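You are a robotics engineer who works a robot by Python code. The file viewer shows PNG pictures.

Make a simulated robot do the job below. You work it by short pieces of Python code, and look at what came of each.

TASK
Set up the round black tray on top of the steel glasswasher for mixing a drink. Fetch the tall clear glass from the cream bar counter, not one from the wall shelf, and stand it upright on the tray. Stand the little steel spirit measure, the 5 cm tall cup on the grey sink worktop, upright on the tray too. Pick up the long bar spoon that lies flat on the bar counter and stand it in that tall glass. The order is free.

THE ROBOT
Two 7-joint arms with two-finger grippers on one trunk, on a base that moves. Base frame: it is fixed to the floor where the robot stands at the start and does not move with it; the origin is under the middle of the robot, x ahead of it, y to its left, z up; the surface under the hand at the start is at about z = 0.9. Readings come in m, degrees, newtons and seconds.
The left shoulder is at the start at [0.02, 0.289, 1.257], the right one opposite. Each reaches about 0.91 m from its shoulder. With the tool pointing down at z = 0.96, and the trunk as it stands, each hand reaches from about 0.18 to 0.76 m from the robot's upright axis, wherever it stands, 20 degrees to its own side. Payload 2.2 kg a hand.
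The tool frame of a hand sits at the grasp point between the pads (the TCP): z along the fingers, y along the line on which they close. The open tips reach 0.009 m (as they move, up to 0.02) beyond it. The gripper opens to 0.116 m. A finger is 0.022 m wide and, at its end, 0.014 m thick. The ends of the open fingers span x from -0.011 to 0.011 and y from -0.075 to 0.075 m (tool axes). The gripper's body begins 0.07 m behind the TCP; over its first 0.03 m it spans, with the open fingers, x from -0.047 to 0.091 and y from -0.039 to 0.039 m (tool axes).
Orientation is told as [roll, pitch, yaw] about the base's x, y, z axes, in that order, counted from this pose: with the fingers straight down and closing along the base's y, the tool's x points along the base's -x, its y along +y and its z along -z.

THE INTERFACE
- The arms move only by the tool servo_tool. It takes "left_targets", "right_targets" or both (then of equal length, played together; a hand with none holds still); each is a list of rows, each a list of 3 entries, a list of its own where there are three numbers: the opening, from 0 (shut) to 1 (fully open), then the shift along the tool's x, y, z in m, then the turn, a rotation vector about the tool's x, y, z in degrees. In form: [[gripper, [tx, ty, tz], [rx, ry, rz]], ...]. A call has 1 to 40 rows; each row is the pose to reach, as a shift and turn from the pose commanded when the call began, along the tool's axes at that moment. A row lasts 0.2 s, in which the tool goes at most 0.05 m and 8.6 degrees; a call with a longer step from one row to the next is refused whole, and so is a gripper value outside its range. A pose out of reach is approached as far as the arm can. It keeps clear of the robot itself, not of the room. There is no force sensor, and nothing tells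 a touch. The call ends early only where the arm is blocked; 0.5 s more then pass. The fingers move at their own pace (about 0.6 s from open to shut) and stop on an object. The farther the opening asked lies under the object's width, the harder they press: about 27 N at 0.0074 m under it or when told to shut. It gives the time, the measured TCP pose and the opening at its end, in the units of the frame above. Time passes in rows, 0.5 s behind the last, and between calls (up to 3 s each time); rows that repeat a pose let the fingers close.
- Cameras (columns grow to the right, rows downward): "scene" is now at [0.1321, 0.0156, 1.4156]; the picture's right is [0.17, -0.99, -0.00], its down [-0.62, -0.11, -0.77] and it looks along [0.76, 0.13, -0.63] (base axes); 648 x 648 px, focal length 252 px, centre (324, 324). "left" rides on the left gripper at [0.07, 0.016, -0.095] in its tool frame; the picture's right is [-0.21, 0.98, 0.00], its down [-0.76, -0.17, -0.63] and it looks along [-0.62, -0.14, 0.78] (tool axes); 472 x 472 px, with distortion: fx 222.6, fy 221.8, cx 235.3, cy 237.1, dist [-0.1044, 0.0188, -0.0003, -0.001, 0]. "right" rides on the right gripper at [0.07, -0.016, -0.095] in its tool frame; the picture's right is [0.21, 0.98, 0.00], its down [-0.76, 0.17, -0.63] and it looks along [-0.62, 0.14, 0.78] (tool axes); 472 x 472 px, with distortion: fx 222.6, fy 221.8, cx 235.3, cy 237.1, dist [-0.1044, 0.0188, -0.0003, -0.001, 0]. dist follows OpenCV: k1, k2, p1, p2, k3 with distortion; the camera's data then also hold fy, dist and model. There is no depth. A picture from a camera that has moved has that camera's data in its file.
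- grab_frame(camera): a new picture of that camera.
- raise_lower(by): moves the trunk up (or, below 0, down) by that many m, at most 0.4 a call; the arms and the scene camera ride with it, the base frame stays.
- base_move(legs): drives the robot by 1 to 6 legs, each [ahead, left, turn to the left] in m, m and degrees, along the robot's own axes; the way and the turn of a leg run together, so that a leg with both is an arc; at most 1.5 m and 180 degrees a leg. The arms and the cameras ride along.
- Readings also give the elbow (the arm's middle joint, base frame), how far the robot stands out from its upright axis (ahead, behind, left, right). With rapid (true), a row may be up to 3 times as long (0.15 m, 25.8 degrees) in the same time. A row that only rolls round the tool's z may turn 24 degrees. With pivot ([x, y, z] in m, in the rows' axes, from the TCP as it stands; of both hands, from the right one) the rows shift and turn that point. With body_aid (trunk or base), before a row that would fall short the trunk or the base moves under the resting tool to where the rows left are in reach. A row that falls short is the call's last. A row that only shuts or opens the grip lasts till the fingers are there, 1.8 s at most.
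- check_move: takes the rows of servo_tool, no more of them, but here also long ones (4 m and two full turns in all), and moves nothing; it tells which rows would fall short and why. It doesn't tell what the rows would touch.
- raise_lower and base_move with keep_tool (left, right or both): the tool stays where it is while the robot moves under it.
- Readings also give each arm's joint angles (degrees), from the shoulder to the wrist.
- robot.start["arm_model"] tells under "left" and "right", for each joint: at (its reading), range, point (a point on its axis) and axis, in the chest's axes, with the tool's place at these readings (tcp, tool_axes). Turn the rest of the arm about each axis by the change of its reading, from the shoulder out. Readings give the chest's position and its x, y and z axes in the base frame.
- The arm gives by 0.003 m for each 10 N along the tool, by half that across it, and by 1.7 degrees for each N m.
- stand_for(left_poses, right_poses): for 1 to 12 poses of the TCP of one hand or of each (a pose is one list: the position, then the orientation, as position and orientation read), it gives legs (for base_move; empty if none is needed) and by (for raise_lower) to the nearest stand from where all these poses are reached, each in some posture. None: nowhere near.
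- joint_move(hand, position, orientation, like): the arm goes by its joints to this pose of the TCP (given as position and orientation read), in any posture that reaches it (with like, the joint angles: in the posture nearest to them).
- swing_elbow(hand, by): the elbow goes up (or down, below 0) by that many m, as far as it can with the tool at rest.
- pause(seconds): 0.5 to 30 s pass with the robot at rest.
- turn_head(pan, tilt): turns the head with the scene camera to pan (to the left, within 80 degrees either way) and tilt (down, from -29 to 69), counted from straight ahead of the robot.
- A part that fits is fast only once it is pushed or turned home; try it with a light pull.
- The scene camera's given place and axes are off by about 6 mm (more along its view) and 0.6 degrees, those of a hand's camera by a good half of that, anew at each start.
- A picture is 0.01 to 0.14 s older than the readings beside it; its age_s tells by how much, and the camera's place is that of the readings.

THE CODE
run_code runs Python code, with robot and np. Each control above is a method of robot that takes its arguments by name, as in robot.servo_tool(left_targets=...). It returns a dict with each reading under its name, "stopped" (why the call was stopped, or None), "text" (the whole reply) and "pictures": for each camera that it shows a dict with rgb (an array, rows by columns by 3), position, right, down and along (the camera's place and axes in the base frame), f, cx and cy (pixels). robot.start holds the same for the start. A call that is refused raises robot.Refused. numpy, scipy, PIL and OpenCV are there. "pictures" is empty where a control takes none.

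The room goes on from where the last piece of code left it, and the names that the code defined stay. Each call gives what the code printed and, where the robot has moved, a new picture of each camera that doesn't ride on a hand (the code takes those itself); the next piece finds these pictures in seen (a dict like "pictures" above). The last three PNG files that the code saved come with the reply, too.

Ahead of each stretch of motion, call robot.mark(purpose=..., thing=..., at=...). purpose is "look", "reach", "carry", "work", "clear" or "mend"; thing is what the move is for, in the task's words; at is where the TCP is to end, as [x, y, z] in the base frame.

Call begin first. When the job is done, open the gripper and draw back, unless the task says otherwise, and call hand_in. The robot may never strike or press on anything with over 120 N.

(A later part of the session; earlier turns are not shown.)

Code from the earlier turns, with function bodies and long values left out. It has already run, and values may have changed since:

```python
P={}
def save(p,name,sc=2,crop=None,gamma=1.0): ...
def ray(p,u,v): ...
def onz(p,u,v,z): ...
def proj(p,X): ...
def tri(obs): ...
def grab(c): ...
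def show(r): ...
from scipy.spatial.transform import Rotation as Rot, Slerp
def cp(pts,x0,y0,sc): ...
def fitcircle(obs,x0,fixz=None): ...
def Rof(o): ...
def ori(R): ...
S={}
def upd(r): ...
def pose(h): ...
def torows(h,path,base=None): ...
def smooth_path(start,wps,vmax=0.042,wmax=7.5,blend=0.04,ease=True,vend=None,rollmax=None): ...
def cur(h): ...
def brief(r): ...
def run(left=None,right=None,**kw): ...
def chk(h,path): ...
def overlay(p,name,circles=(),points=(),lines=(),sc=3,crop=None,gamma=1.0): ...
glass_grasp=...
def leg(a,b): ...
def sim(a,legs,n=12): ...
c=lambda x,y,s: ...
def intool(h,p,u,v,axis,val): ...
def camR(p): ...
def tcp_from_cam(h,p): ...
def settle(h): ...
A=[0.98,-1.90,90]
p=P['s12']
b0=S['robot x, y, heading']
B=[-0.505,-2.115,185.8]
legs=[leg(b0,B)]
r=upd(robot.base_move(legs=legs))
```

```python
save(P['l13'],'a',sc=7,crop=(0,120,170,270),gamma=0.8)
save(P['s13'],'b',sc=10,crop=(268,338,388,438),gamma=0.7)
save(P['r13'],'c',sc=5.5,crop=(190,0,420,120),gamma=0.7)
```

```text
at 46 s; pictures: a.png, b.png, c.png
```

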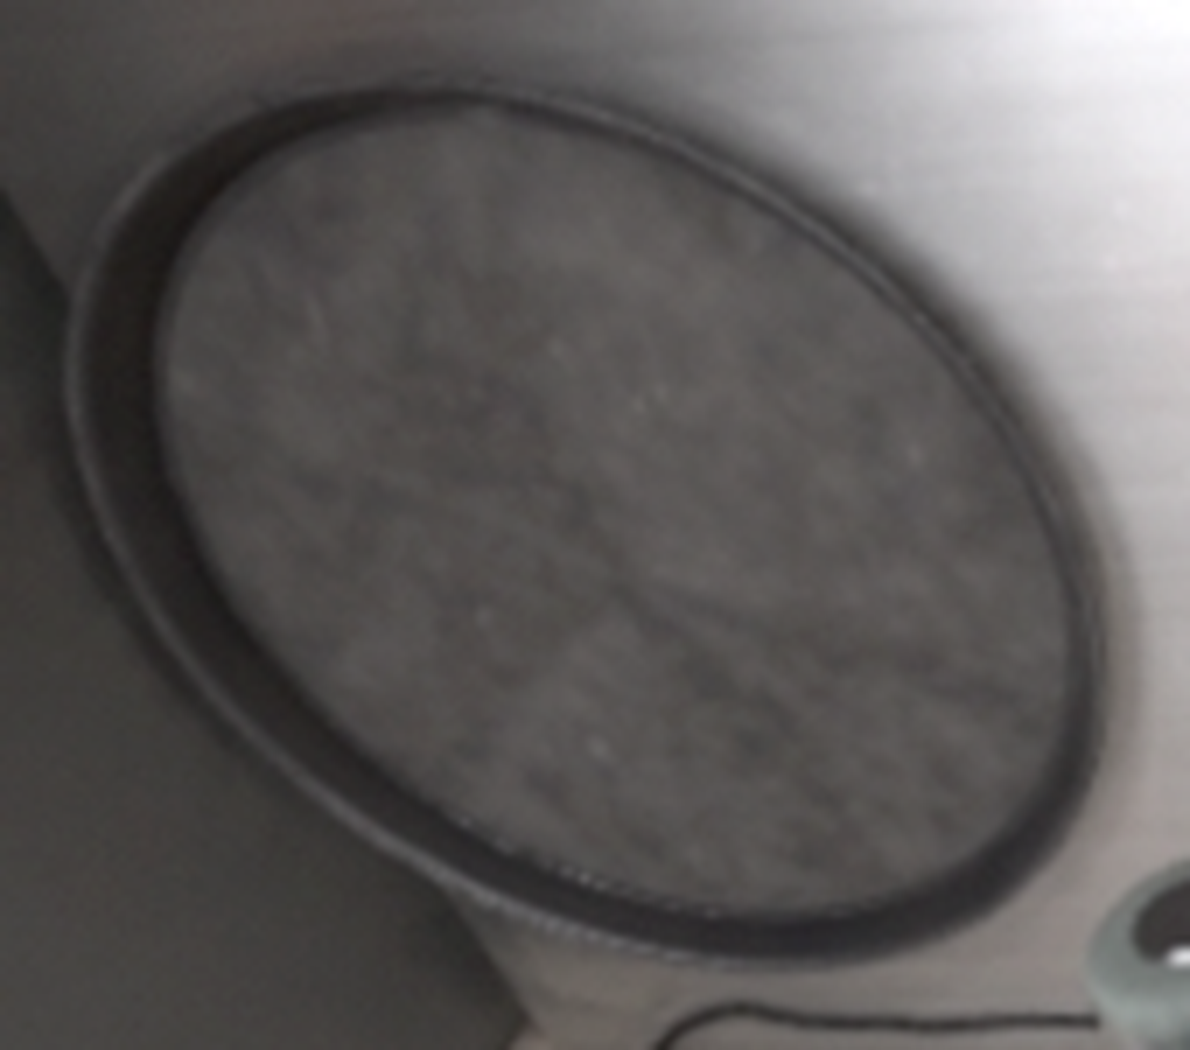

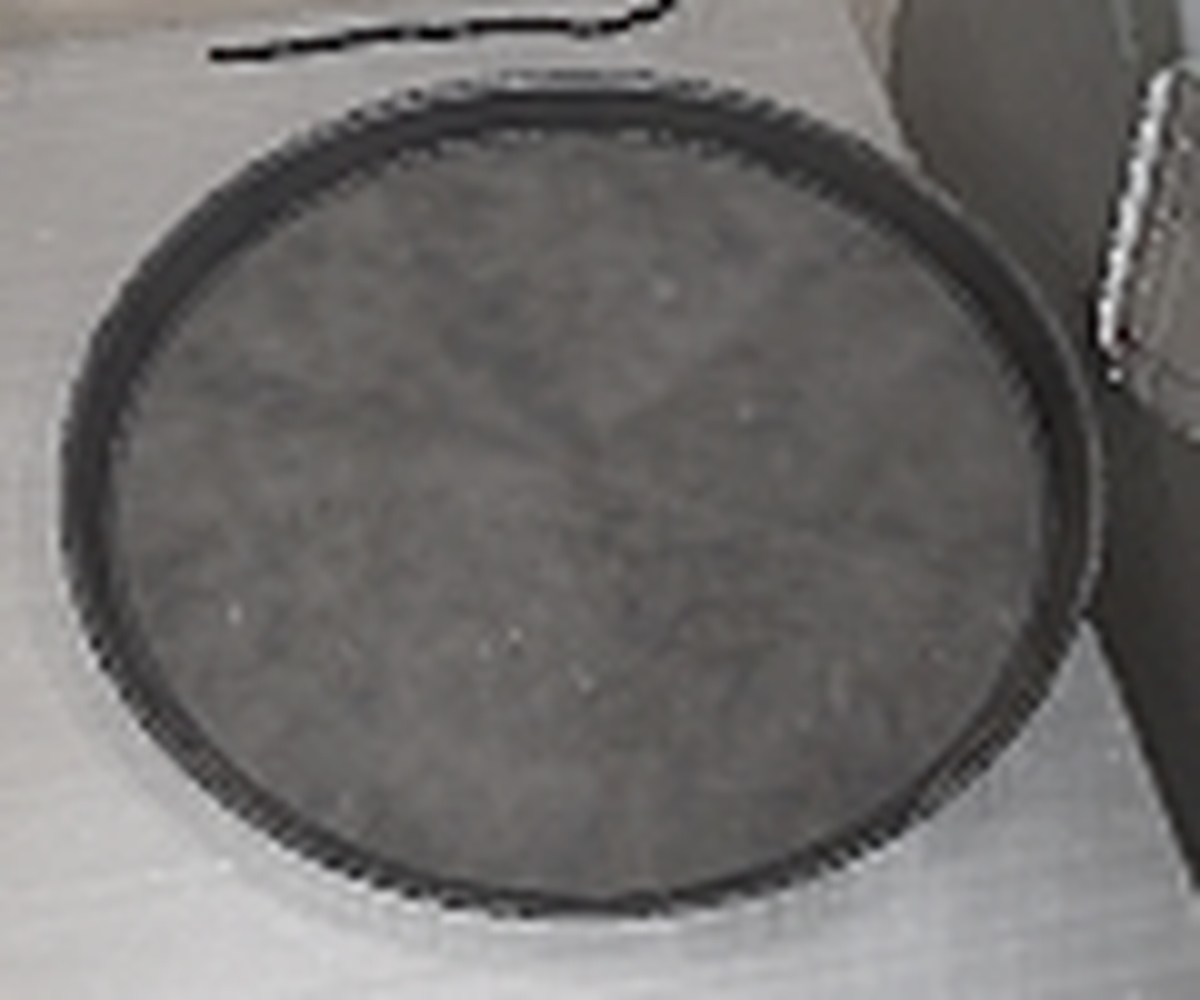

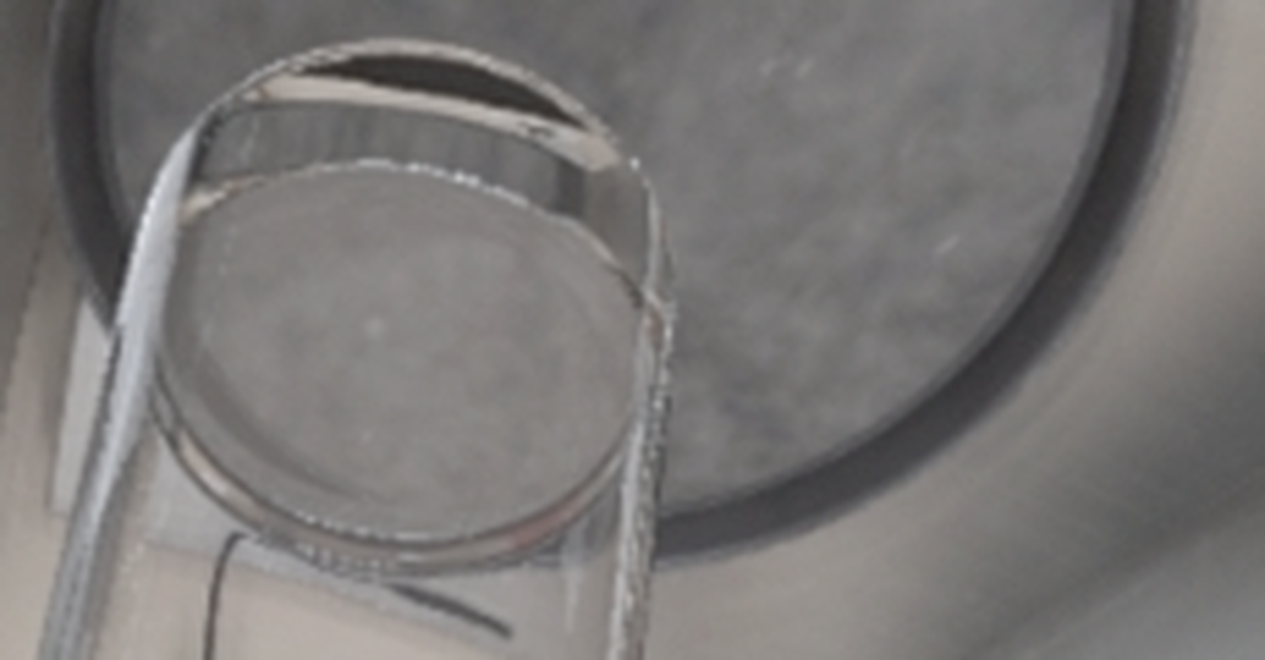

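```python
L=lambda x,y:(P['l13'],*cp([(x,y)],0,120,7)[0]); Sx=lambda x,y:(P['s13'],*cp([(x,y)],268,338,10)[0]); Rr=lambda x,y:(P['r13'],*cp([(x,y)],190,0,5.5)[0])
sp={'A':(L(913,452),Sx(236,612),Rr(947,245)),'B':(L(640,403),Sx(514,636),Rr(770,66)),'C':(L(660,394),Sx(487,648),Rr(803,68))}
for k,v in sp.items(): print(k,tri(v),'hands',tri([v[0],v[2]]))
print('D',tri([L(600,748),Sx(665,288)]),'E',tri([L(557,346),Sx(585,682)]))
fl=[(P['l13'],cp([(160,390),(200,225),(300,140),(200,550),(300,700),(440,810),(590,880),(750,918),(900,905),(1010,830),(1068,670)],0,120,7)),
    (P['s13'],cp([(112,500),(170,330),(310,205),(450,143),(600,130),(780,165),(950,290),(1040,480),(1020,640),(130,630)],268,338,10)),
    (P['r13'],cp([(98,60),(108,170),(1128,30),(1090,180),(1000,330),(860,445),(700,508)],190,0,5.5))]
print('floor',fitcircle(fl,[-1.2,-2.07,0.71,0.16]),fitcircle([fl[0],fl[2]],[-1.2,-2.07,0.71,0.16]))
rm=[(P['l13'],cp([(72,370),(110,230),(200,135),(450,80),(650,135),(850,260),(1030,470),(1095,650),(1040,850),(800,965),(560,925),(330,800),(150,600)],0,120,7)),
    (P['s13'],cp([(63,500),(130,290),(300,140),(580,77),(800,120),(1000,280),(1098,500),(1020,720),(800,875),(560,915),(330,870),(130,700)],268,338,10)),
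    (P['r13'],cp([(55,60),(65,200),(1185,30),(1130,230),(1000,400),(850,510),(690,560)],190,0,5.5))]
print('rim',fitcircle(rm,[-1.2,-2.07,0.73,0.17]),fitcircle([rm[0],rm[2]],[-1.2,-2.07,0.73,0.17]))
p=P['s13']
for n,q,z in [('gw FL',(449,992),0.70),('gw FR',(802,922),0.70),('worktop FL',(905,920),0.9),('worktop BL',(724,590),0.9),('fridge FR',(390,868),0.87),('fridge BR',(447,630),0.87),('lid',(1057,465),1.29)]:
    print(n,onz(p,*c(*q,2),z))
print('lid',tri([(p,*c(1057,452,2)),(P['s12'],*c(717,338,2))]),'shelf corner',tri([(p,*c(765,317,2)),(P['s12'],*c(589,281,2))]))
```

```text
A (array([-1.1242, -2.1756,  0.7249]), [0.0034, 0.0061, 0.0035]) hands (array([-1.1231, -2.1728,  0.7226]), [0.0009, 0.0009])
B (array([-1.1097, -2.087 ,  0.7247]), [0.0029, 0.0058, 0.0036]) hands (array([-1.1088, -2.084 ,  0.7226]), [0.0005, 0.0005])
C (array([-1.1056, -2.0956,  0.7252]), [0.0026, 0.006, 0.0039]) hands (array([-1.1047, -2.0924,  0.7231]), [0.0001, 0.0001])
D (array([-1.2445, -2.0302,  0.736 ]), [0.0025, 0.0025]) E (array([-1.0848, -2.0716,  0.7375]), [0.002, 0.002])
floor (array([-1.1761, -2.0608,  0.7285,  0.158 ]), np.float64(0.004212359057021976)) (array([-1.1747, -2.0572,  0.7255,  0.1593]), np.float64(0.0012294858517564874))
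rim (array([-1.1752, -2.0607,  0.7443,  0.1707]), np.float64(0.00428878617520896)) (array([-1.1735, -2.0569,  0.7421,  0.1714]), np.float64(0.0009540653970284812))
gw FL [-0.8773 -2.3392  0.7   ]
gw FR [-0.9275 -1.8797  0.7   ]
worktop FL [-0.8402 -1.8421  0.9   ]
worktop BL [-1.4624 -1.9043  0.9   ]
fridge FR [-0.9481 -2.3803  0.87  ]
fridge BR [-1.4087 -2.4269  0.87  ]
lid [-0.9965 -1.7742  1.29  ]
lid (array([-1.0408, -1.7387,  1.2866]), [0.0013, 0.0013]) shelf corner (array([-1.1384, -1.9742,  1.3729]), [0.0, 0.0])
at 46 s; pictures: none, as the robot has not moved
```

```python
AM=robot.start['arm_model']
def fk(h,q):
    m=AM[h]; R=np.eye(3); t=np.zeros(3); pts=[];ax=[]
    for i in range(7):
        p=np.array(m['point'][i]); a=np.array(m['axis'][i]); a=a/np.linalg.norm(a)
        pts.append(R@p+t); ax.append(R@a)
        Ri=Rot.from_rotvec(a*np.radians(q[i]-m['at'][i])).as_matrix()
        t=t+R@(p-Ri@p); R=R@Ri
    return R@np.array(m['tcp'])+t, R@np.array(m['tool_axes']).T, np.array(pts), np.array(ax)
def chest(): return np.array(S['chest position']),np.array(S['chest axes']).T
def ik_follow(h,q,path,ch=None,W=None):
    cp_,cR=ch or chest(); q=np.array(q,float); out=[]
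    W=np.ones(7) if W is None else W
    for g,p,R in path:
        p=cR.T@(np.array(p)-cp_); R=cR.T@R
        for it in range(40):
            t,Rt,pts,ax=fk(h,q); e=np.concatenate([p-t,Rot.from_matrix(R@Rt.T).as_rotvec()])
            if np.linalg.norm(e)<1e-4: break
            J=np.vstack([np.cross(ax,t-pts).T,ax.T]); dq=W*(J.T@np.linalg.solve((J*W)@J.T+1e-5*np.eye(6),e))
            dq*=min(1,0.05/np.abs(dq).max()); q+=np.degrees(dq)
        t,Rt,pts,ax=fk(h,q); out.append((q.copy(),pts@cR.T+cp_))
    return out
ch0=(np.array(robot.start['chest position']),np.array(robot.start['chest axes']).T)
st=(1,np.array(robot.start['right_position']),Rof(robot.start['right_orientation']))
w1=(1,np.array([0.5793,-0.0562,1.0877]),Rof([0,-45,20])); w2=(1,np.array([0.7263,0.0057,1.0079]),Rof([0,-48,23])); w3=(1,np.array([0.717,0.002,1.08]),Rof([0,-48,23])); w4=(1,np.array([0.45,-0.2284,1.1176]),Rof([0,-48,5]))
o=ik_follow('right',robot.start['right_joint angles'],smooth_path(st,[w1]),ch0); print(o[-1][0].round(1),o[-1][1][3],'seen [128.7, 9.1, 39.6, 109.9, -129.4, -33.1, 108.9]')
o=ik_follow('right',[128.7,9.1,39.6,109.9,-129.4,-33.1,108.9],smooth_path(w1,[w2]),ch0); print(o[-1][0].round(1),o[-1][1][3],'seen [109.7, -7.7, 29.9, 68.2, -114.2, -14.5, 92.3]')
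o=ik_follow('right',[109.7,-7.7,29.9,68.2,-114.2,-14.5,92.3],smooth_path(w2,[w3,w4]),ch0); print(o[-1][0].round(1),o[-1][1][3],'seen [143.3, 34.2, 30.8, 144.3, -141.8, -53.5, 121.3]')
print('lid',tri([(P['s13'],*c(1057,452,2)),(P['s12'],*c(717,338,2)),(P['s2'],420+765/5-.5,220+166/5-.5)]))
overlay(P['s13'],'a',circles=[([-1.045,-1.735,1.275],0.075),([-1.05,-1.735,0.9],0.09)],sc=4,crop=(400,190,648,430))
overlay(P['s12'],'b',circles=[([-1.045,-1.735,1.275],0.075),([-1.05,-1.735,0.9],0.09)],sc=8,crop=(310,150,410,290))
```

```text
[144.2 -26.9   9.5 108.6 -27.7  17.3  40.5] [ 0.2334 -0.1197  1.4999] seen [128.7, 9.1, 39.6, 109.9, -129.4, -33.1, 108.9]
[ 109.    -9.    28.1   66.1 -111.4  -13.    90.9] [ 0.3666 -0.2173  1.3468] seen [109.7, -7.7, 29.9, 68.2, -114.2, -14.5, 92.3]
[ 143.4   32.9   30.2  143.4 -141.3  -52.8  121.9] [ 0.2291 -0.4734  1.4926] seen [143.3, 34.2, 30.8, 144.3, -141.8, -53.5, 121.3]
lid (array([-1.0337, -1.7425,  1.2888]), [0.0027, 0.0025, 0.0018])
at 46 s; pictures: a.png, b.png
```

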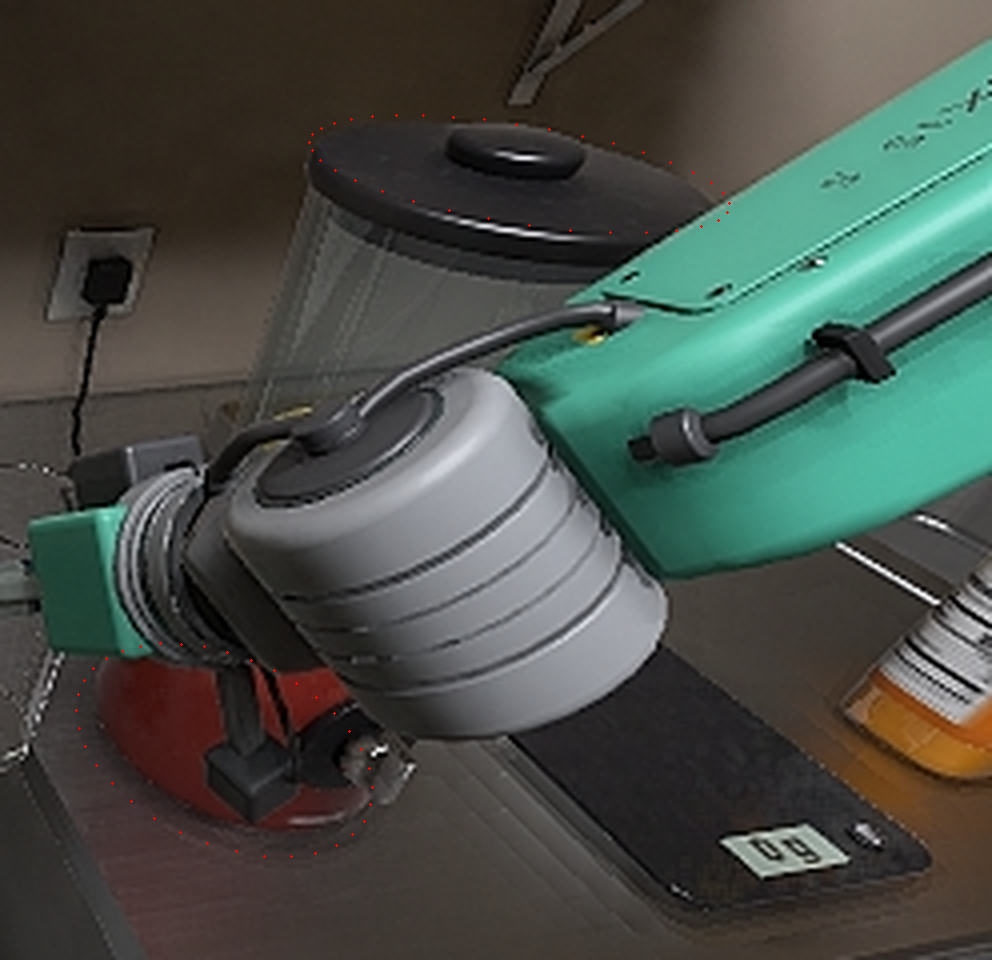

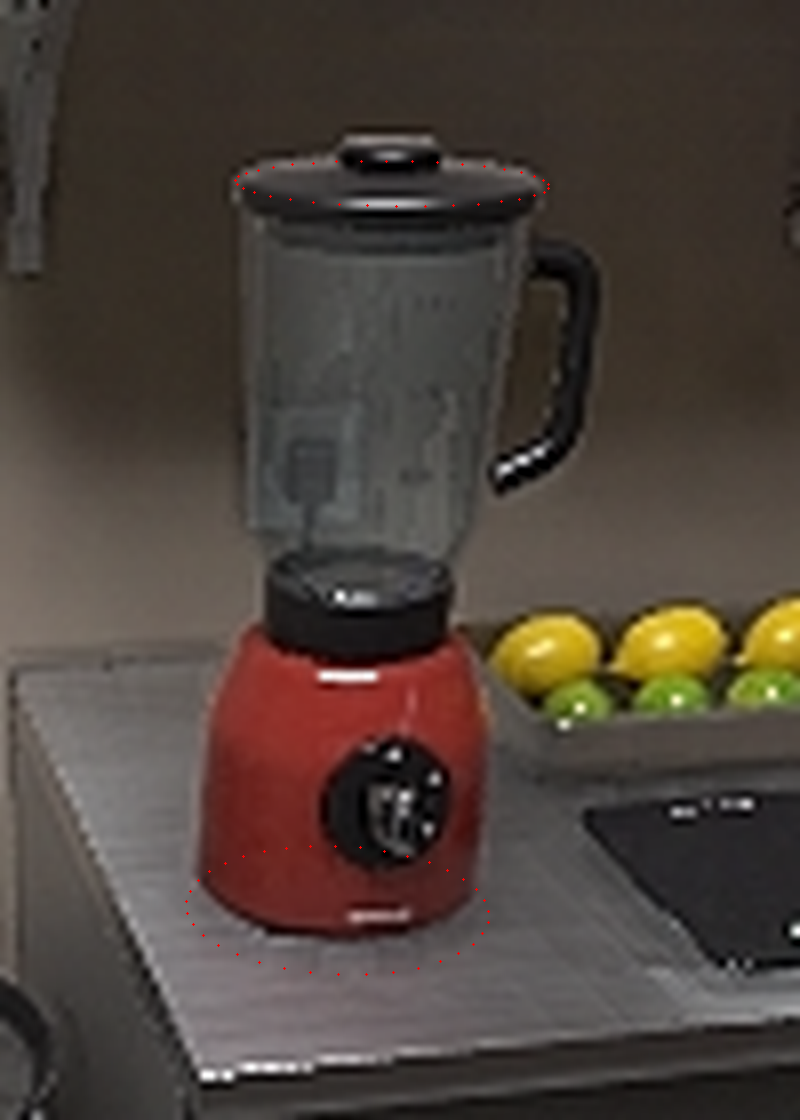

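```python
def frame():
    x,y,t=S['robot x, y, heading']; th=np.radians(t)
    return np.array([x,y,0]),np.array([np.cos(th),np.sin(th),0]),np.array([-np.sin(th),np.cos(th),0]),t
def W(a,l,z):
    o,f,lf,t=frame(); return o+a*f+l*lf+[0,0,z]
def loc(X):
    o,f,lf,t=frame(); d=np.array(X)-o; return np.array([d@f,d@lf,d[2]])
BL=np.array([-1.045,-1.737])
wa=np.radians(185.7); WA=np.array([np.cos(wa),np.sin(wa),0]); WL=np.array([-np.sin(wa),np.cos(wa),0])
def dbox(X,corner,ar,lr,ztop):
    d=X-np.array([corner[0],corner[1],0]); a=d@WA; l=d@WL
    return np.linalg.norm([max(ar[0]-a,0,a-ar[1]),max(lr[0]-l,0,l-lr[1]),max(X[2]-ztop,0)])
def clear(pts):
    seg=np.vstack([np.linspace(pts[1],pts[3],8),np.linspace(pts[3],pts[5],8),np.linspace(pts[5],pts[6],3)])
    db=min(np.hypot(max(np.linalg.norm(X[:2]-BL)-0.08,0),max(X[2]-1.295,0)) for X in seg)
    dw=min(dbox(X,(-0.835,-1.85),(0,0.65),(-2.2,0),0.915) for X in seg)
    df=min(dbox(X,(-0.885,-2.37),(0,0.56),(0,0.6),0.88) for X in seg)
    return round(db,3),round(dw,3),round(df,3)
P['r13b']=settle('right'); print(S['right_position'],S['right_orientation'])
TC=np.array([-1.1745,-2.057,0.723]); print(loc(TC))
hd=S['robot x, y, heading'][2]
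# tool pose that keeps the glass upright: the pose at the grasp, turned about the vertical only
def Rglass(yaw): return Rot.from_euler('z',yaw-ori(glass_grasp[1])[2],degrees=True).as_matrix()@glass_grasp[1]
GP=TC+0.025*WA+0.062*WL; print(GP,loc(GP))
Rp=Rglass(hd+8)
path=smooth_path(cur('right'),[(0.4,W(0.52,-0.07,1.07),Rp),(0.4,GP+[0,0,0.20]-0.02*WA,Rp),(0.4,GP+[0,0,0.145],Rp)],blend=0.06)
o=ik_follow('right',S['right_joint angles'],path)
for (q,pts),r_ in zip(o,path): print(q.round(0),loc(pts[3]).round(3),loc(r_[1]).round(3),clear(pts))
```

```text
[-0.971, -1.9337, 1.1171] [0.62, -48.07, -169.13]
[ 0.6627 -0.1266  0.723 ]
[-1.1932 -2.1212  0.723 ] [ 0.6881 -0.0648  0.723 ]
[ 141.   32.   33.  142. -141.  -54.  122.] [ 0.239 -0.467  1.487] [ 0.453 -0.216  1.114] (np.float64(0.177), np.float64(0.309), np.float64(0.56))
[ 137.   26.   37.  138. -140.  -55.  124.] [ 0.266 -0.434  1.482] [ 0.467 -0.184  1.104] (np.float64(0.172), np.float64(0.308), np.float64(0.528))
[ 133.   20.   40.  133. -138.  -55.  126.] [ 0.289 -0.398  1.475] [ 0.483 -0.149  1.094] (np.float64(0.172), np.float64(0.312), np.float64(0.494))
[ 129.   15.   42.  128. -136.  -55.  126.] [ 0.308 -0.365  1.465] [ 0.5   -0.115  1.083] (np.float64(0.174), np.float64(0.318), np.float64(0.461))
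[ 126.   11.   43.  122. -135.  -54.  125.] [ 0.323 -0.34   1.45 ] [ 0.519 -0.09   1.068] (np.float64(0.17), np.float64(0.32), np.float64(0.431))
[ 122.    8.   43.  116. -136.  -52.  124.] [ 0.338 -0.322  1.43 ] [ 0.542 -0.074  1.047] (np.float64(0.162), np.float64(0.314), np.float64(0.406))
[ 118.    7.   41.  109. -138.  -50.  123.] [ 0.351 -0.313  1.405] [ 0.569 -0.068  1.022] (np.float64(0.146), np.float64(0.3), np.float64(0.385))
[ 113.    5.   40.  102. -140.  -47.  122.] [ 0.362 -0.305  1.378] [ 0.597 -0.067  0.994] (np.float64(0.13), np.float64(0.282), np.float64(0.367))
[ 109.    4.   39.   95. -140.  -44.  121.] [ 0.371 -0.296  1.349] [ 0.625 -0.066  0.966] (np.float64(0.119), np.float64(0.265), np.float64(0.351))
[ 104.    2.   38.   87. -141.  -41.  119.] [ 0.378 -0.287  1.318] [ 0.65  -0.065  0.936] (np.float64(0.112), np.float64(0.25), np.float64(0.335))
[  99.    0.   36.   78. -141.  -37.  118.] [ 0.382 -0.275  1.285] [ 0.673 -0.065  0.904] (np.float64(0.116), np.float64(0.237), np.float64(0.32))
[  94.   -1.   36.   72. -142.  -35.  117.] [ 0.382 -0.267  1.258] [ 0.685 -0.065  0.877] (np.float64(0.122), np.float64(0.228), np.float64(0.31))
[  93.   -1.   35.   70. -142.  -34.  117.] [ 0.382 -0.265  1.248] [ 0.688 -0.065  0.868] (np.float64(0.124), np.float64(0.226), np.float64(0.307))
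at 46 s; pictures: none, as the robot has not moved
```

```python
for da,dl in((0.025,0.062),(0.01,0.08),(0.04,0.08)):
  for yw in(-15,-5,8,20,30):
    GP=TC+da*WA+dl*WL; Rp=Rglass(hd+yw); lg=loc(GP)
    path=smooth_path(cur('right'),[(0.4,W(0.53,lg[1]+0.01,1.07),Rp),(0.4,GP+[0,0,0.20]-0.02*WA,Rp),(0.4,GP+[0,0,0.11],Rp)],blend=0.06)
    o=ik_follow('right',S['right_joint angles'],path)
    print(da,dl,yw,len(path),np.min([clear(p_) for q,p_ in o],0),o[-1][0].round(0),loc(o[-1][1][3]).round(3),'max q4',max(q[3] for q,_ in o).round(0))
```

```text
0.025 0.062 -15 14 [0.155 0.249 0.255] [  85.  -11.   35.   54. -123.  -48.  118.] [ 0.369 -0.206  1.199] max q4 142.0
0.025 0.062 -5 14 [0.137 0.233 0.274] [  87.   -7.   34.   60. -132.  -42.  119.] [ 0.375 -0.228  1.21 ] max q4 142.0
0.025 0.062 8 14 [0.114 0.207 0.299] [  88.   -2.   35.   65. -145.  -33.  118.] [ 0.379 -0.258  1.216] max q4 142.0
0.025 0.062 20 14 [0.092 0.182 0.322] [  87.    2.   37.   66. -156.  -24.  115.] [ 0.38  -0.287  1.214] max q4 142.0
0.025 0.062 30 14 [0.078 0.161 0.339] [  86.    6.   41.   65. -164.  -16.  110.] [ 0.379 -0.31   1.205] max q4 142.0
0.01 0.08 -15 14 [0.167 0.262 0.237] [  85.  -12.   34.   56. -123.  -50.  120.] [ 0.366 -0.196  1.202] max q4 142.0
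0.01 0.08 -5 14 [0.149 0.246 0.256] [  87.   -9.   34.   62. -132.  -44.  121.] [ 0.373 -0.218  1.213] max q4 142.0
0.01 0.08 8 14 [0.124 0.22  0.281] [  88.   -4.   35.   67. -145.  -36.  120.] [ 0.379 -0.248  1.219] max q4 142.0
0.01 0.08 20 14 [0.1   0.195 0.304] [  88.    1.   38.   68. -156.  -27.  116.] [ 0.381 -0.279  1.216] max q4 142.0
0.01 0.08 30 14 [0.083 0.175 0.321] [  86.    5.   41.   67. -164.  -19.  112.] [ 0.38  -0.303  1.209] max q4 142.0
0.04 0.08 -15 15 [0.168 0.257 0.237] [  82.  -14.   35.   45. -119.  -46.  111.] [ 0.36  -0.188  1.179] max q4 142.0
0.04 0.08 -5 15 [0.149 0.243 0.256] [  84.  -10.   35.   52. -127.  -40.  113.] [ 0.369 -0.21   1.195] max q4 142.0
0.04 0.08 8 15 [0.126 0.22  0.281] [  86.   -6.   34.   58. -139.  -30.  113.] [ 0.376 -0.237  1.206] max q4 142.0
0.04 0.08 20 15 [0.105 0.197 0.304] [  86.   -2.   36.   59. -150.  -21.  112.] [ 0.379 -0.263  1.206] max q4 142.0
0.04 0.08 30 15 [0.09  0.177 0.321] [  85.    2.   39.   58. -159.  -12.  109.] [ 0.379 -0.283  1.2  ] max q4 142.0
at 46 s; pictures: none, as the robot has not moved
```

```python
GP=TC+0.02*WA+0.07*WL; Rp=Rglass(hd-8); lg=loc(GP); print(GP,lg,ori(Rp))
path=smooth_path(cur('right'),[(0.4,W(0.53,lg[1]+0.005,1.07),Rp),(0.4,GP+[0,0,0.21]-0.02*WA,Rp),(0.4,GP+[0,0,0.14],Rp)],blend=0.06,vmax=0.038,vend=3)
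o=ik_follow('right',S['right_joint angles'],path); print(np.min([clear(p_) for q,p_ in o],0),o[-1][0].round(0))
ck=robot.check_move(right_targets=torows('right',path)); print(ck['text'])
if 'every row is in reach' in ck['text']:
    robot.mark(purpose='carry',thing='tall clear glass',at=(GP+[0,0,0.108]).tolist())
    run(right=path)
    P['r14']=settle('right'); P['l14']=grab('left'); P['s14']=grab('scene'); print(S['right_position'],S['right_orientation'])
    save(P['r14'],'a',sc=2.7,gamma=0.8); save(P['l14'],'b',sc=5.5,crop=(0,90,220,290),gamma=0.8)
```

```text
[-1.1874 -2.1286  0.723 ] [ 0.6832 -0.0568  0.723 ] [ -0.3 -47.8 178.1]
[0.147 0.26  0.268] [  91.   -8.   35.   64. -128.  -46.  119.]
every row is in reach
stopped: None t 49.9
  left [-0.9612, -2.4036, 1.0883] [0.0, 0.4, -163.6] gap 0.0021 q [145.0, 4.2, 11.2, 106.7, -15.3, -40.3, 29.1] elbow [-0.7197, -2.4484, 1.535]
  right [-1.187, -2.1295, 0.8643] [-0.4, -48.3, 178.5] gap 0.0588 q [92.1, -7.6, 35.0, 66.2, -129.4, -46.1, 120.8] elbow [-0.8985, -1.9312, 1.243]
  base [-0.5021, -2.1126, -173.9] out [0.715, 0.3, 0.369, 0.352] chest z 1.2555 head [-10.0, 38.0]
[-1.1862, -2.13, 0.8639] [-0.37, -48.12, 178.35]
at 50 s; pictures: scene, a.png, b.png
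```

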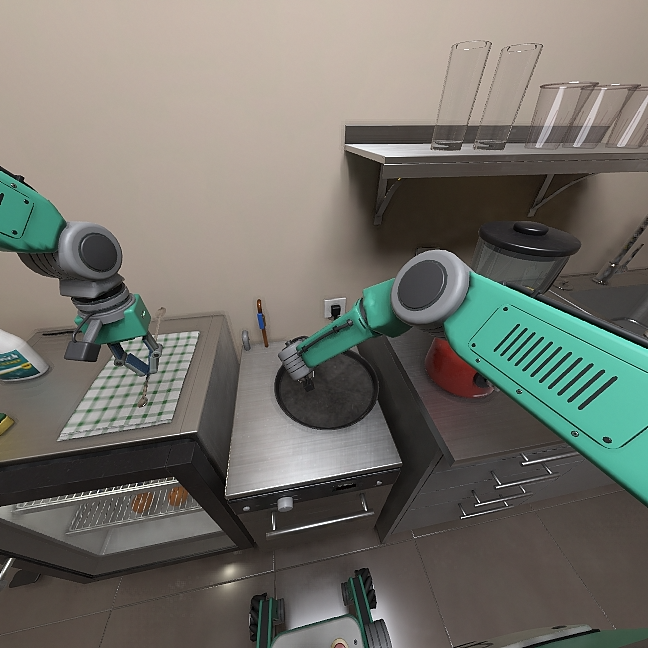

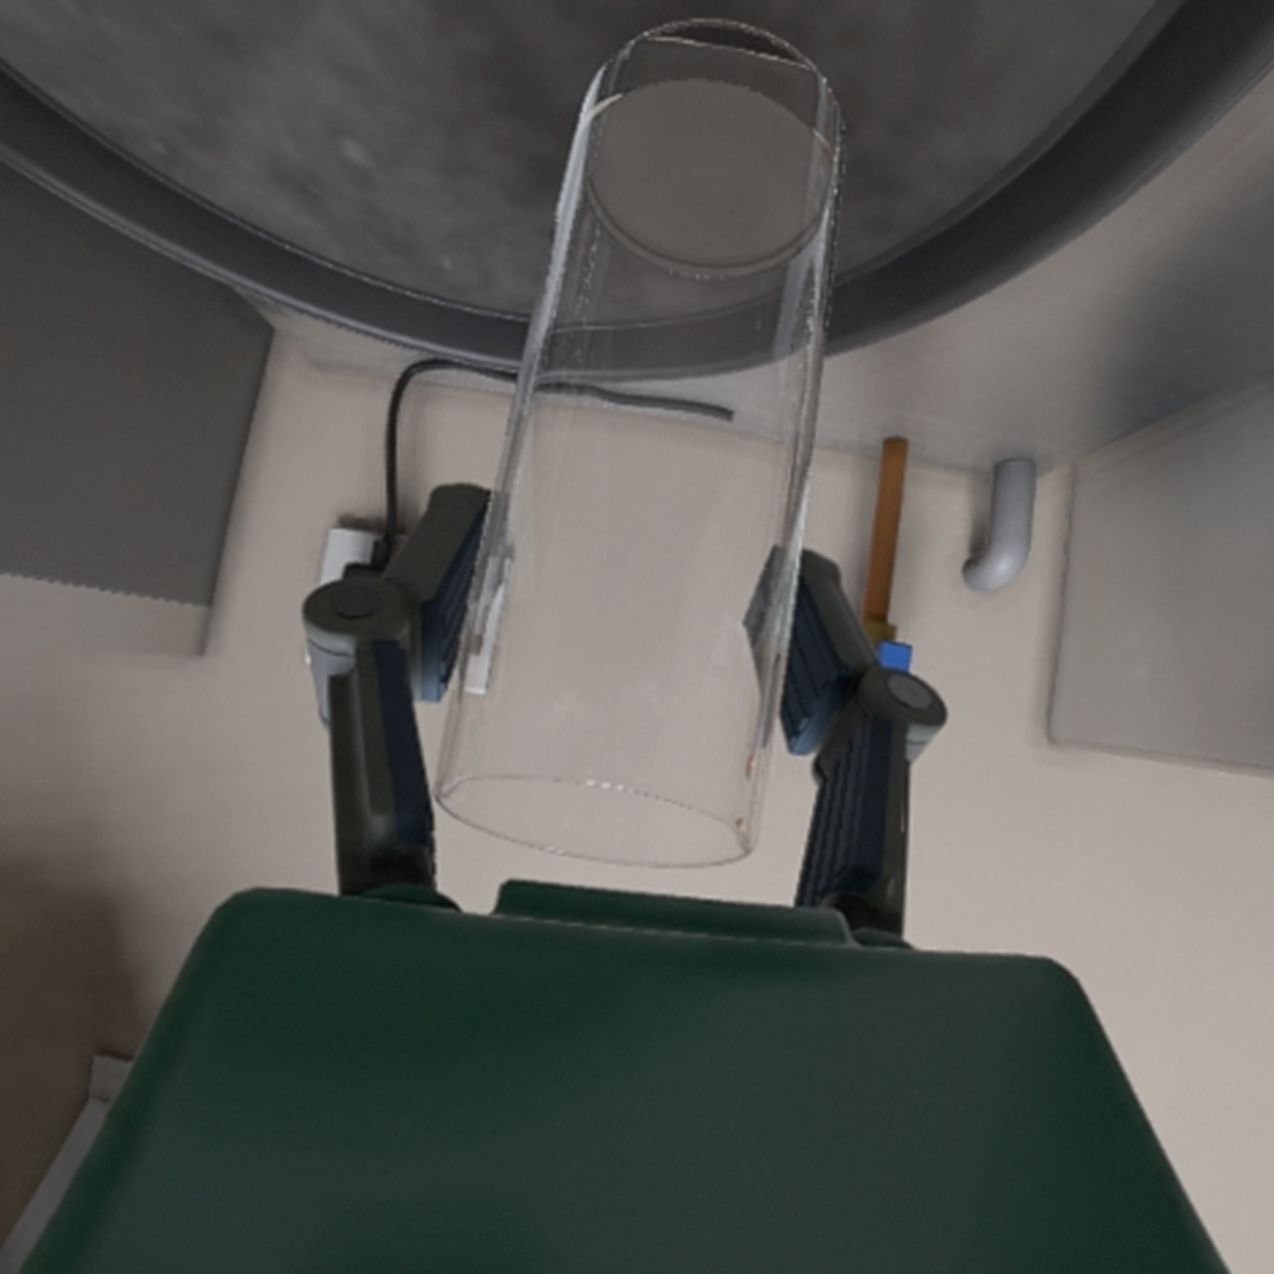

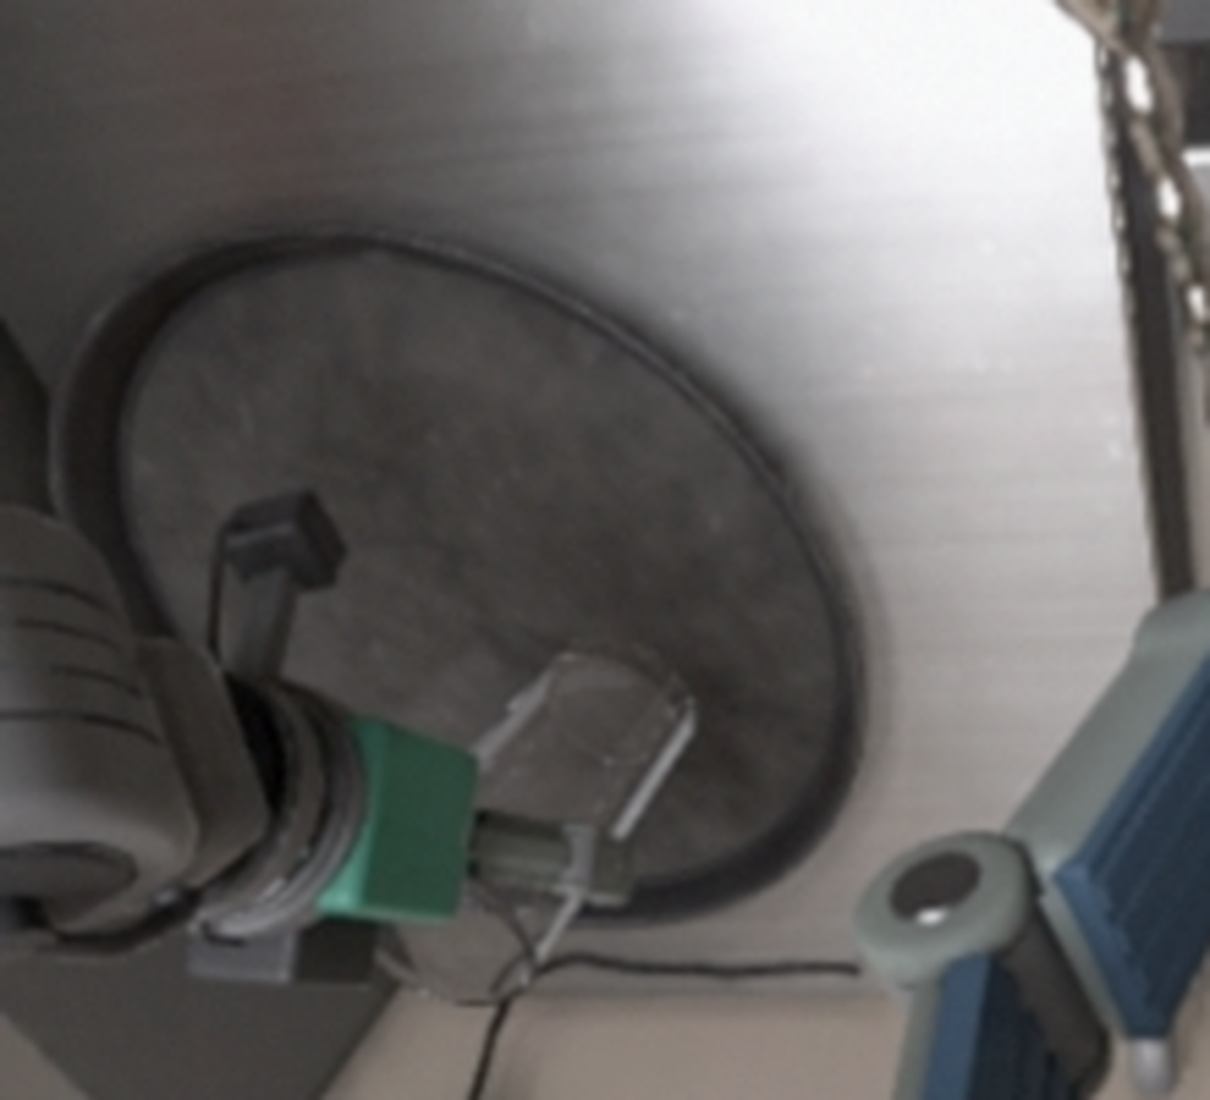

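```python
print('D',tri([L(600,748),(P['r14'],*c(351,149,2.7))]),tri([L(600,748),(P['r14'],*c(351,149,2.7)),Sx(665,288)]))
f14=(P['r14'],[c(x,y,2.7) for x,y in [(10,68),(100,141),(200,206),(300,255),(400,291),(500,316),(860,270),(950,218),(1040,150),(1120,70),(1170,8)]])
print(fitcircle([fl[0],fl[2],f14],[-1.2,-2.07,0.71,0.16]),fitcircle([fl[2],f14],[-1.2,-2.07,0.71,0.16]))
overlay(P['r14'],'a',circles=[(TC,0.1595),(TC+[0,0,0.019],0.1714)],sc=2.7,gamma=0.6,crop=(0,0,472,200))
# glass in the hand, now and at the grasp
a_=P['r4']['rgb'][:330,150:330];b_=P['r14']['rgb'][:330,150:330]; save(np.hstack([a_,b_,P['r3']['rgb'][:330,150:330]]),'b',sc=2.5,gamma=0.7)
print(glass_grasp[0],tcp_from_cam('right',P['r4'])[0],tcp_from_cam('right',P['r3'])[0])
```

```text
D (array([-1.2587, -2.0137,  0.714 ]), [0.0003, 0.0003]) (array([-1.2447, -2.0271,  0.732 ]), [0.0013, 0.006, 0.0056])
(array([-1.1752, -2.0563,  0.7228,  0.1601]), np.float64(0.0018982396049680578)) (array([-1.1736, -2.0568,  0.7238,  0.159 ]), np.float64(0.001647043637107266))
Traceback (most recent call last):
  File "code30", line 5, in <module>
    overlay(P['r14'],'a',circles=[(TC,0.1595),(TC+[0,0,0.019],0.1714)],sc=2.7,gamma=0.6,crop=(0,0,472,200))
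    ~~~~~~~^^^^^^^^^^^^^^^^^^^^^^^^^^^^^^^^^^^^^^^^^^^^^^^^^^^^^^^^^^^^^^^^^^^^^^^^^^^^^^^^^^^^^^^^^^^^^^^^
  File "code7", line 56, in overlay
    for q in f(np.array(c)+rad*np.stack([np.cos(a),np.sin(a),0*a],1)): cv2.circle(im,tuple(int(round(x)) for x in q),1,(255,0,0),-1)
                                                                       ~~~~~~~~~~^^^^^^^^^^^^^^^^^^^^^^^^^^^^^^^^^^^^^^^^^^^^^^^^^^^
cv2.error: OpenCV(4.12.0) :-1: error: (-5:Bad argument) in function 'circle'
> Overload resolution failed:
>  - Can't parse 'center'. Sequence item with index 1 has a wrong type
>  - Can't parse 'center'. Sequence item with index 1 has a wrong type
at 50 s; pictures: none, as the robot has not moved
```

```python
_proj=proj
def proj(p,X): return np.clip(np.nan_to_num(_proj(p,X)),-5000,5000)
overlay(P['r14'],'a',circles=[(TC,0.1595),(TC+[0,0,0.019],0.1714)],sc=2.7,gamma=0.6,crop=(0,0,472,200))
a_=P['r4']['rgb'][:330,150:330];b_=P['r14']['rgb'][:330,150:330]; save(np.hstack([a_,b_,P['r3']['rgb'][:330,150:330]]),'b',sc=2.5,gamma=0.7)
print(glass_grasp[0],tcp_from_cam('right',P['r4'])[0],tcp_from_cam('right',P['r3'])[0])
```

```text
[0.7274 0.0069 1.0101] [0.7277 0.0051 1.0078] [0.727  0.0052 1.0083]
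at 50 s; pictures: a.png, b.png
```

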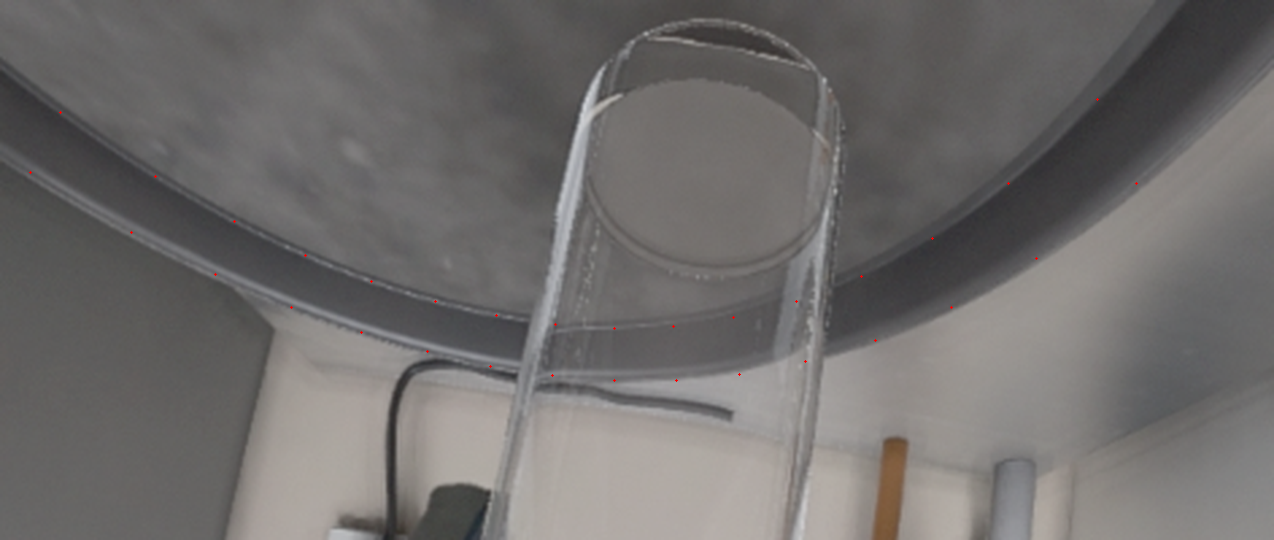

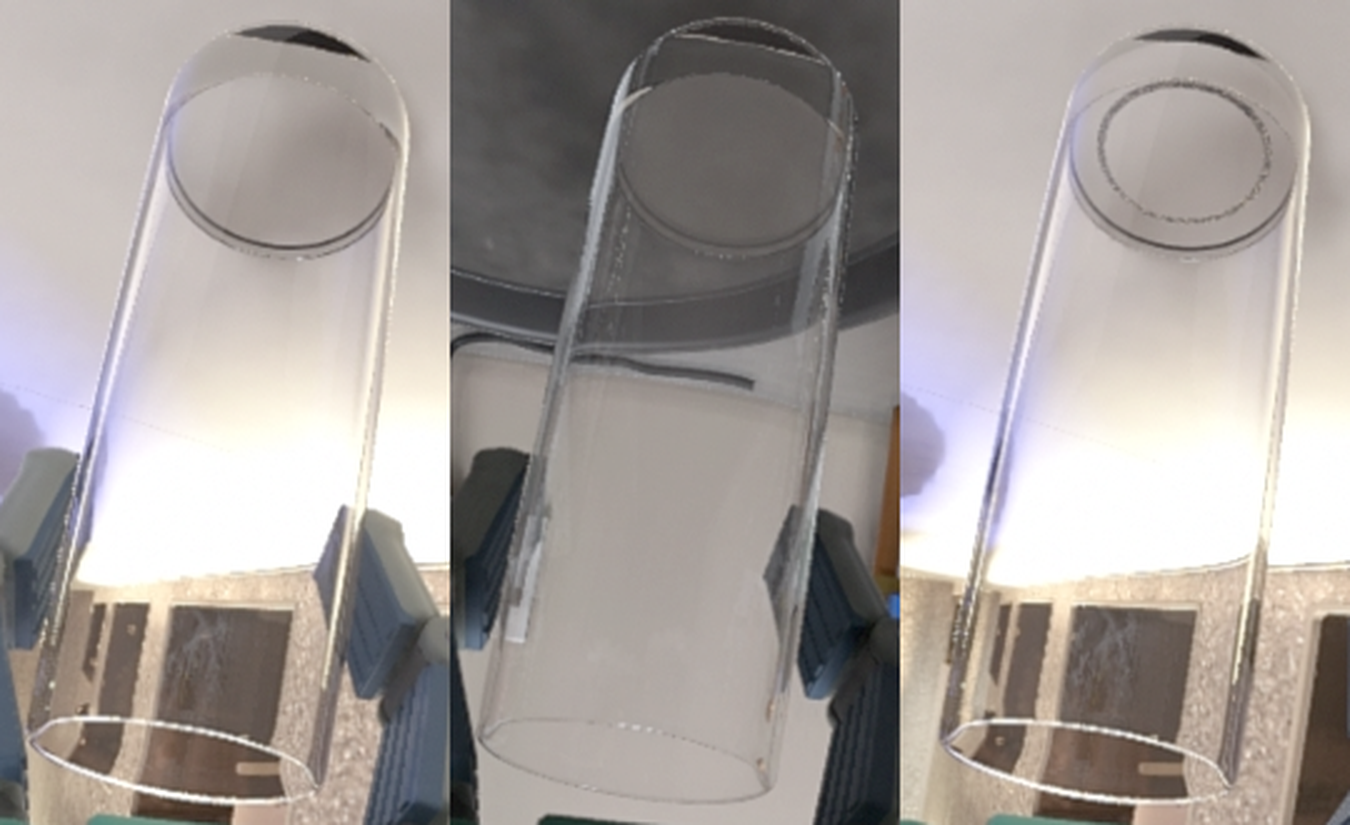

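```python
p,R=pose('right')
T=np.array([p[0],p[1],0.829])
path=[(0.4,p+(T-p)*s,R) for s in(0.25,0.55,0.8,0.93,1.0)]
run(right=path)
P['r15']=settle('right'); P['l15']=grab('left'); print(S['right_position'],S['right_orientation'])
save(np.hstack([P['r14']['rgb'][:330,100:380],P['r15']['rgb'][:330,100:380]]),'a',sc=2.5,gamma=0.6)
save(P['l15'],'b',sc=8,crop=(50,170,170,290),gamma=0.6)
```

```text
stopped: None t 51.2
  left [-0.9592, -2.4037, 1.0872] [0.0, 0.4, -163.6] gap 0.0021 q [145.0, 4.2, 11.2, 106.7, -15.3, -40.3, 29.1] elbow [-0.7197, -2.4484, 1.535]
  right [-1.1891, -2.1283, 0.8324] [-1.0, -48.4, 178.8] gap 0.0588 q [87.3, -9.1, 33.4, 60.5, -130.4, -44.6, 120.8] elbow [-0.8929, -1.9384, 1.2142]
  base [-0.5021, -2.1126, -173.9] out [0.716, 0.301, 0.369, 0.353] chest z 1.2556 head [-10.0, 38.0]
[-1.1887, -2.1287, 0.8326] [-0.98, -48.4, 178.69]
at 51 s; pictures: scene, a.png, b.png
```

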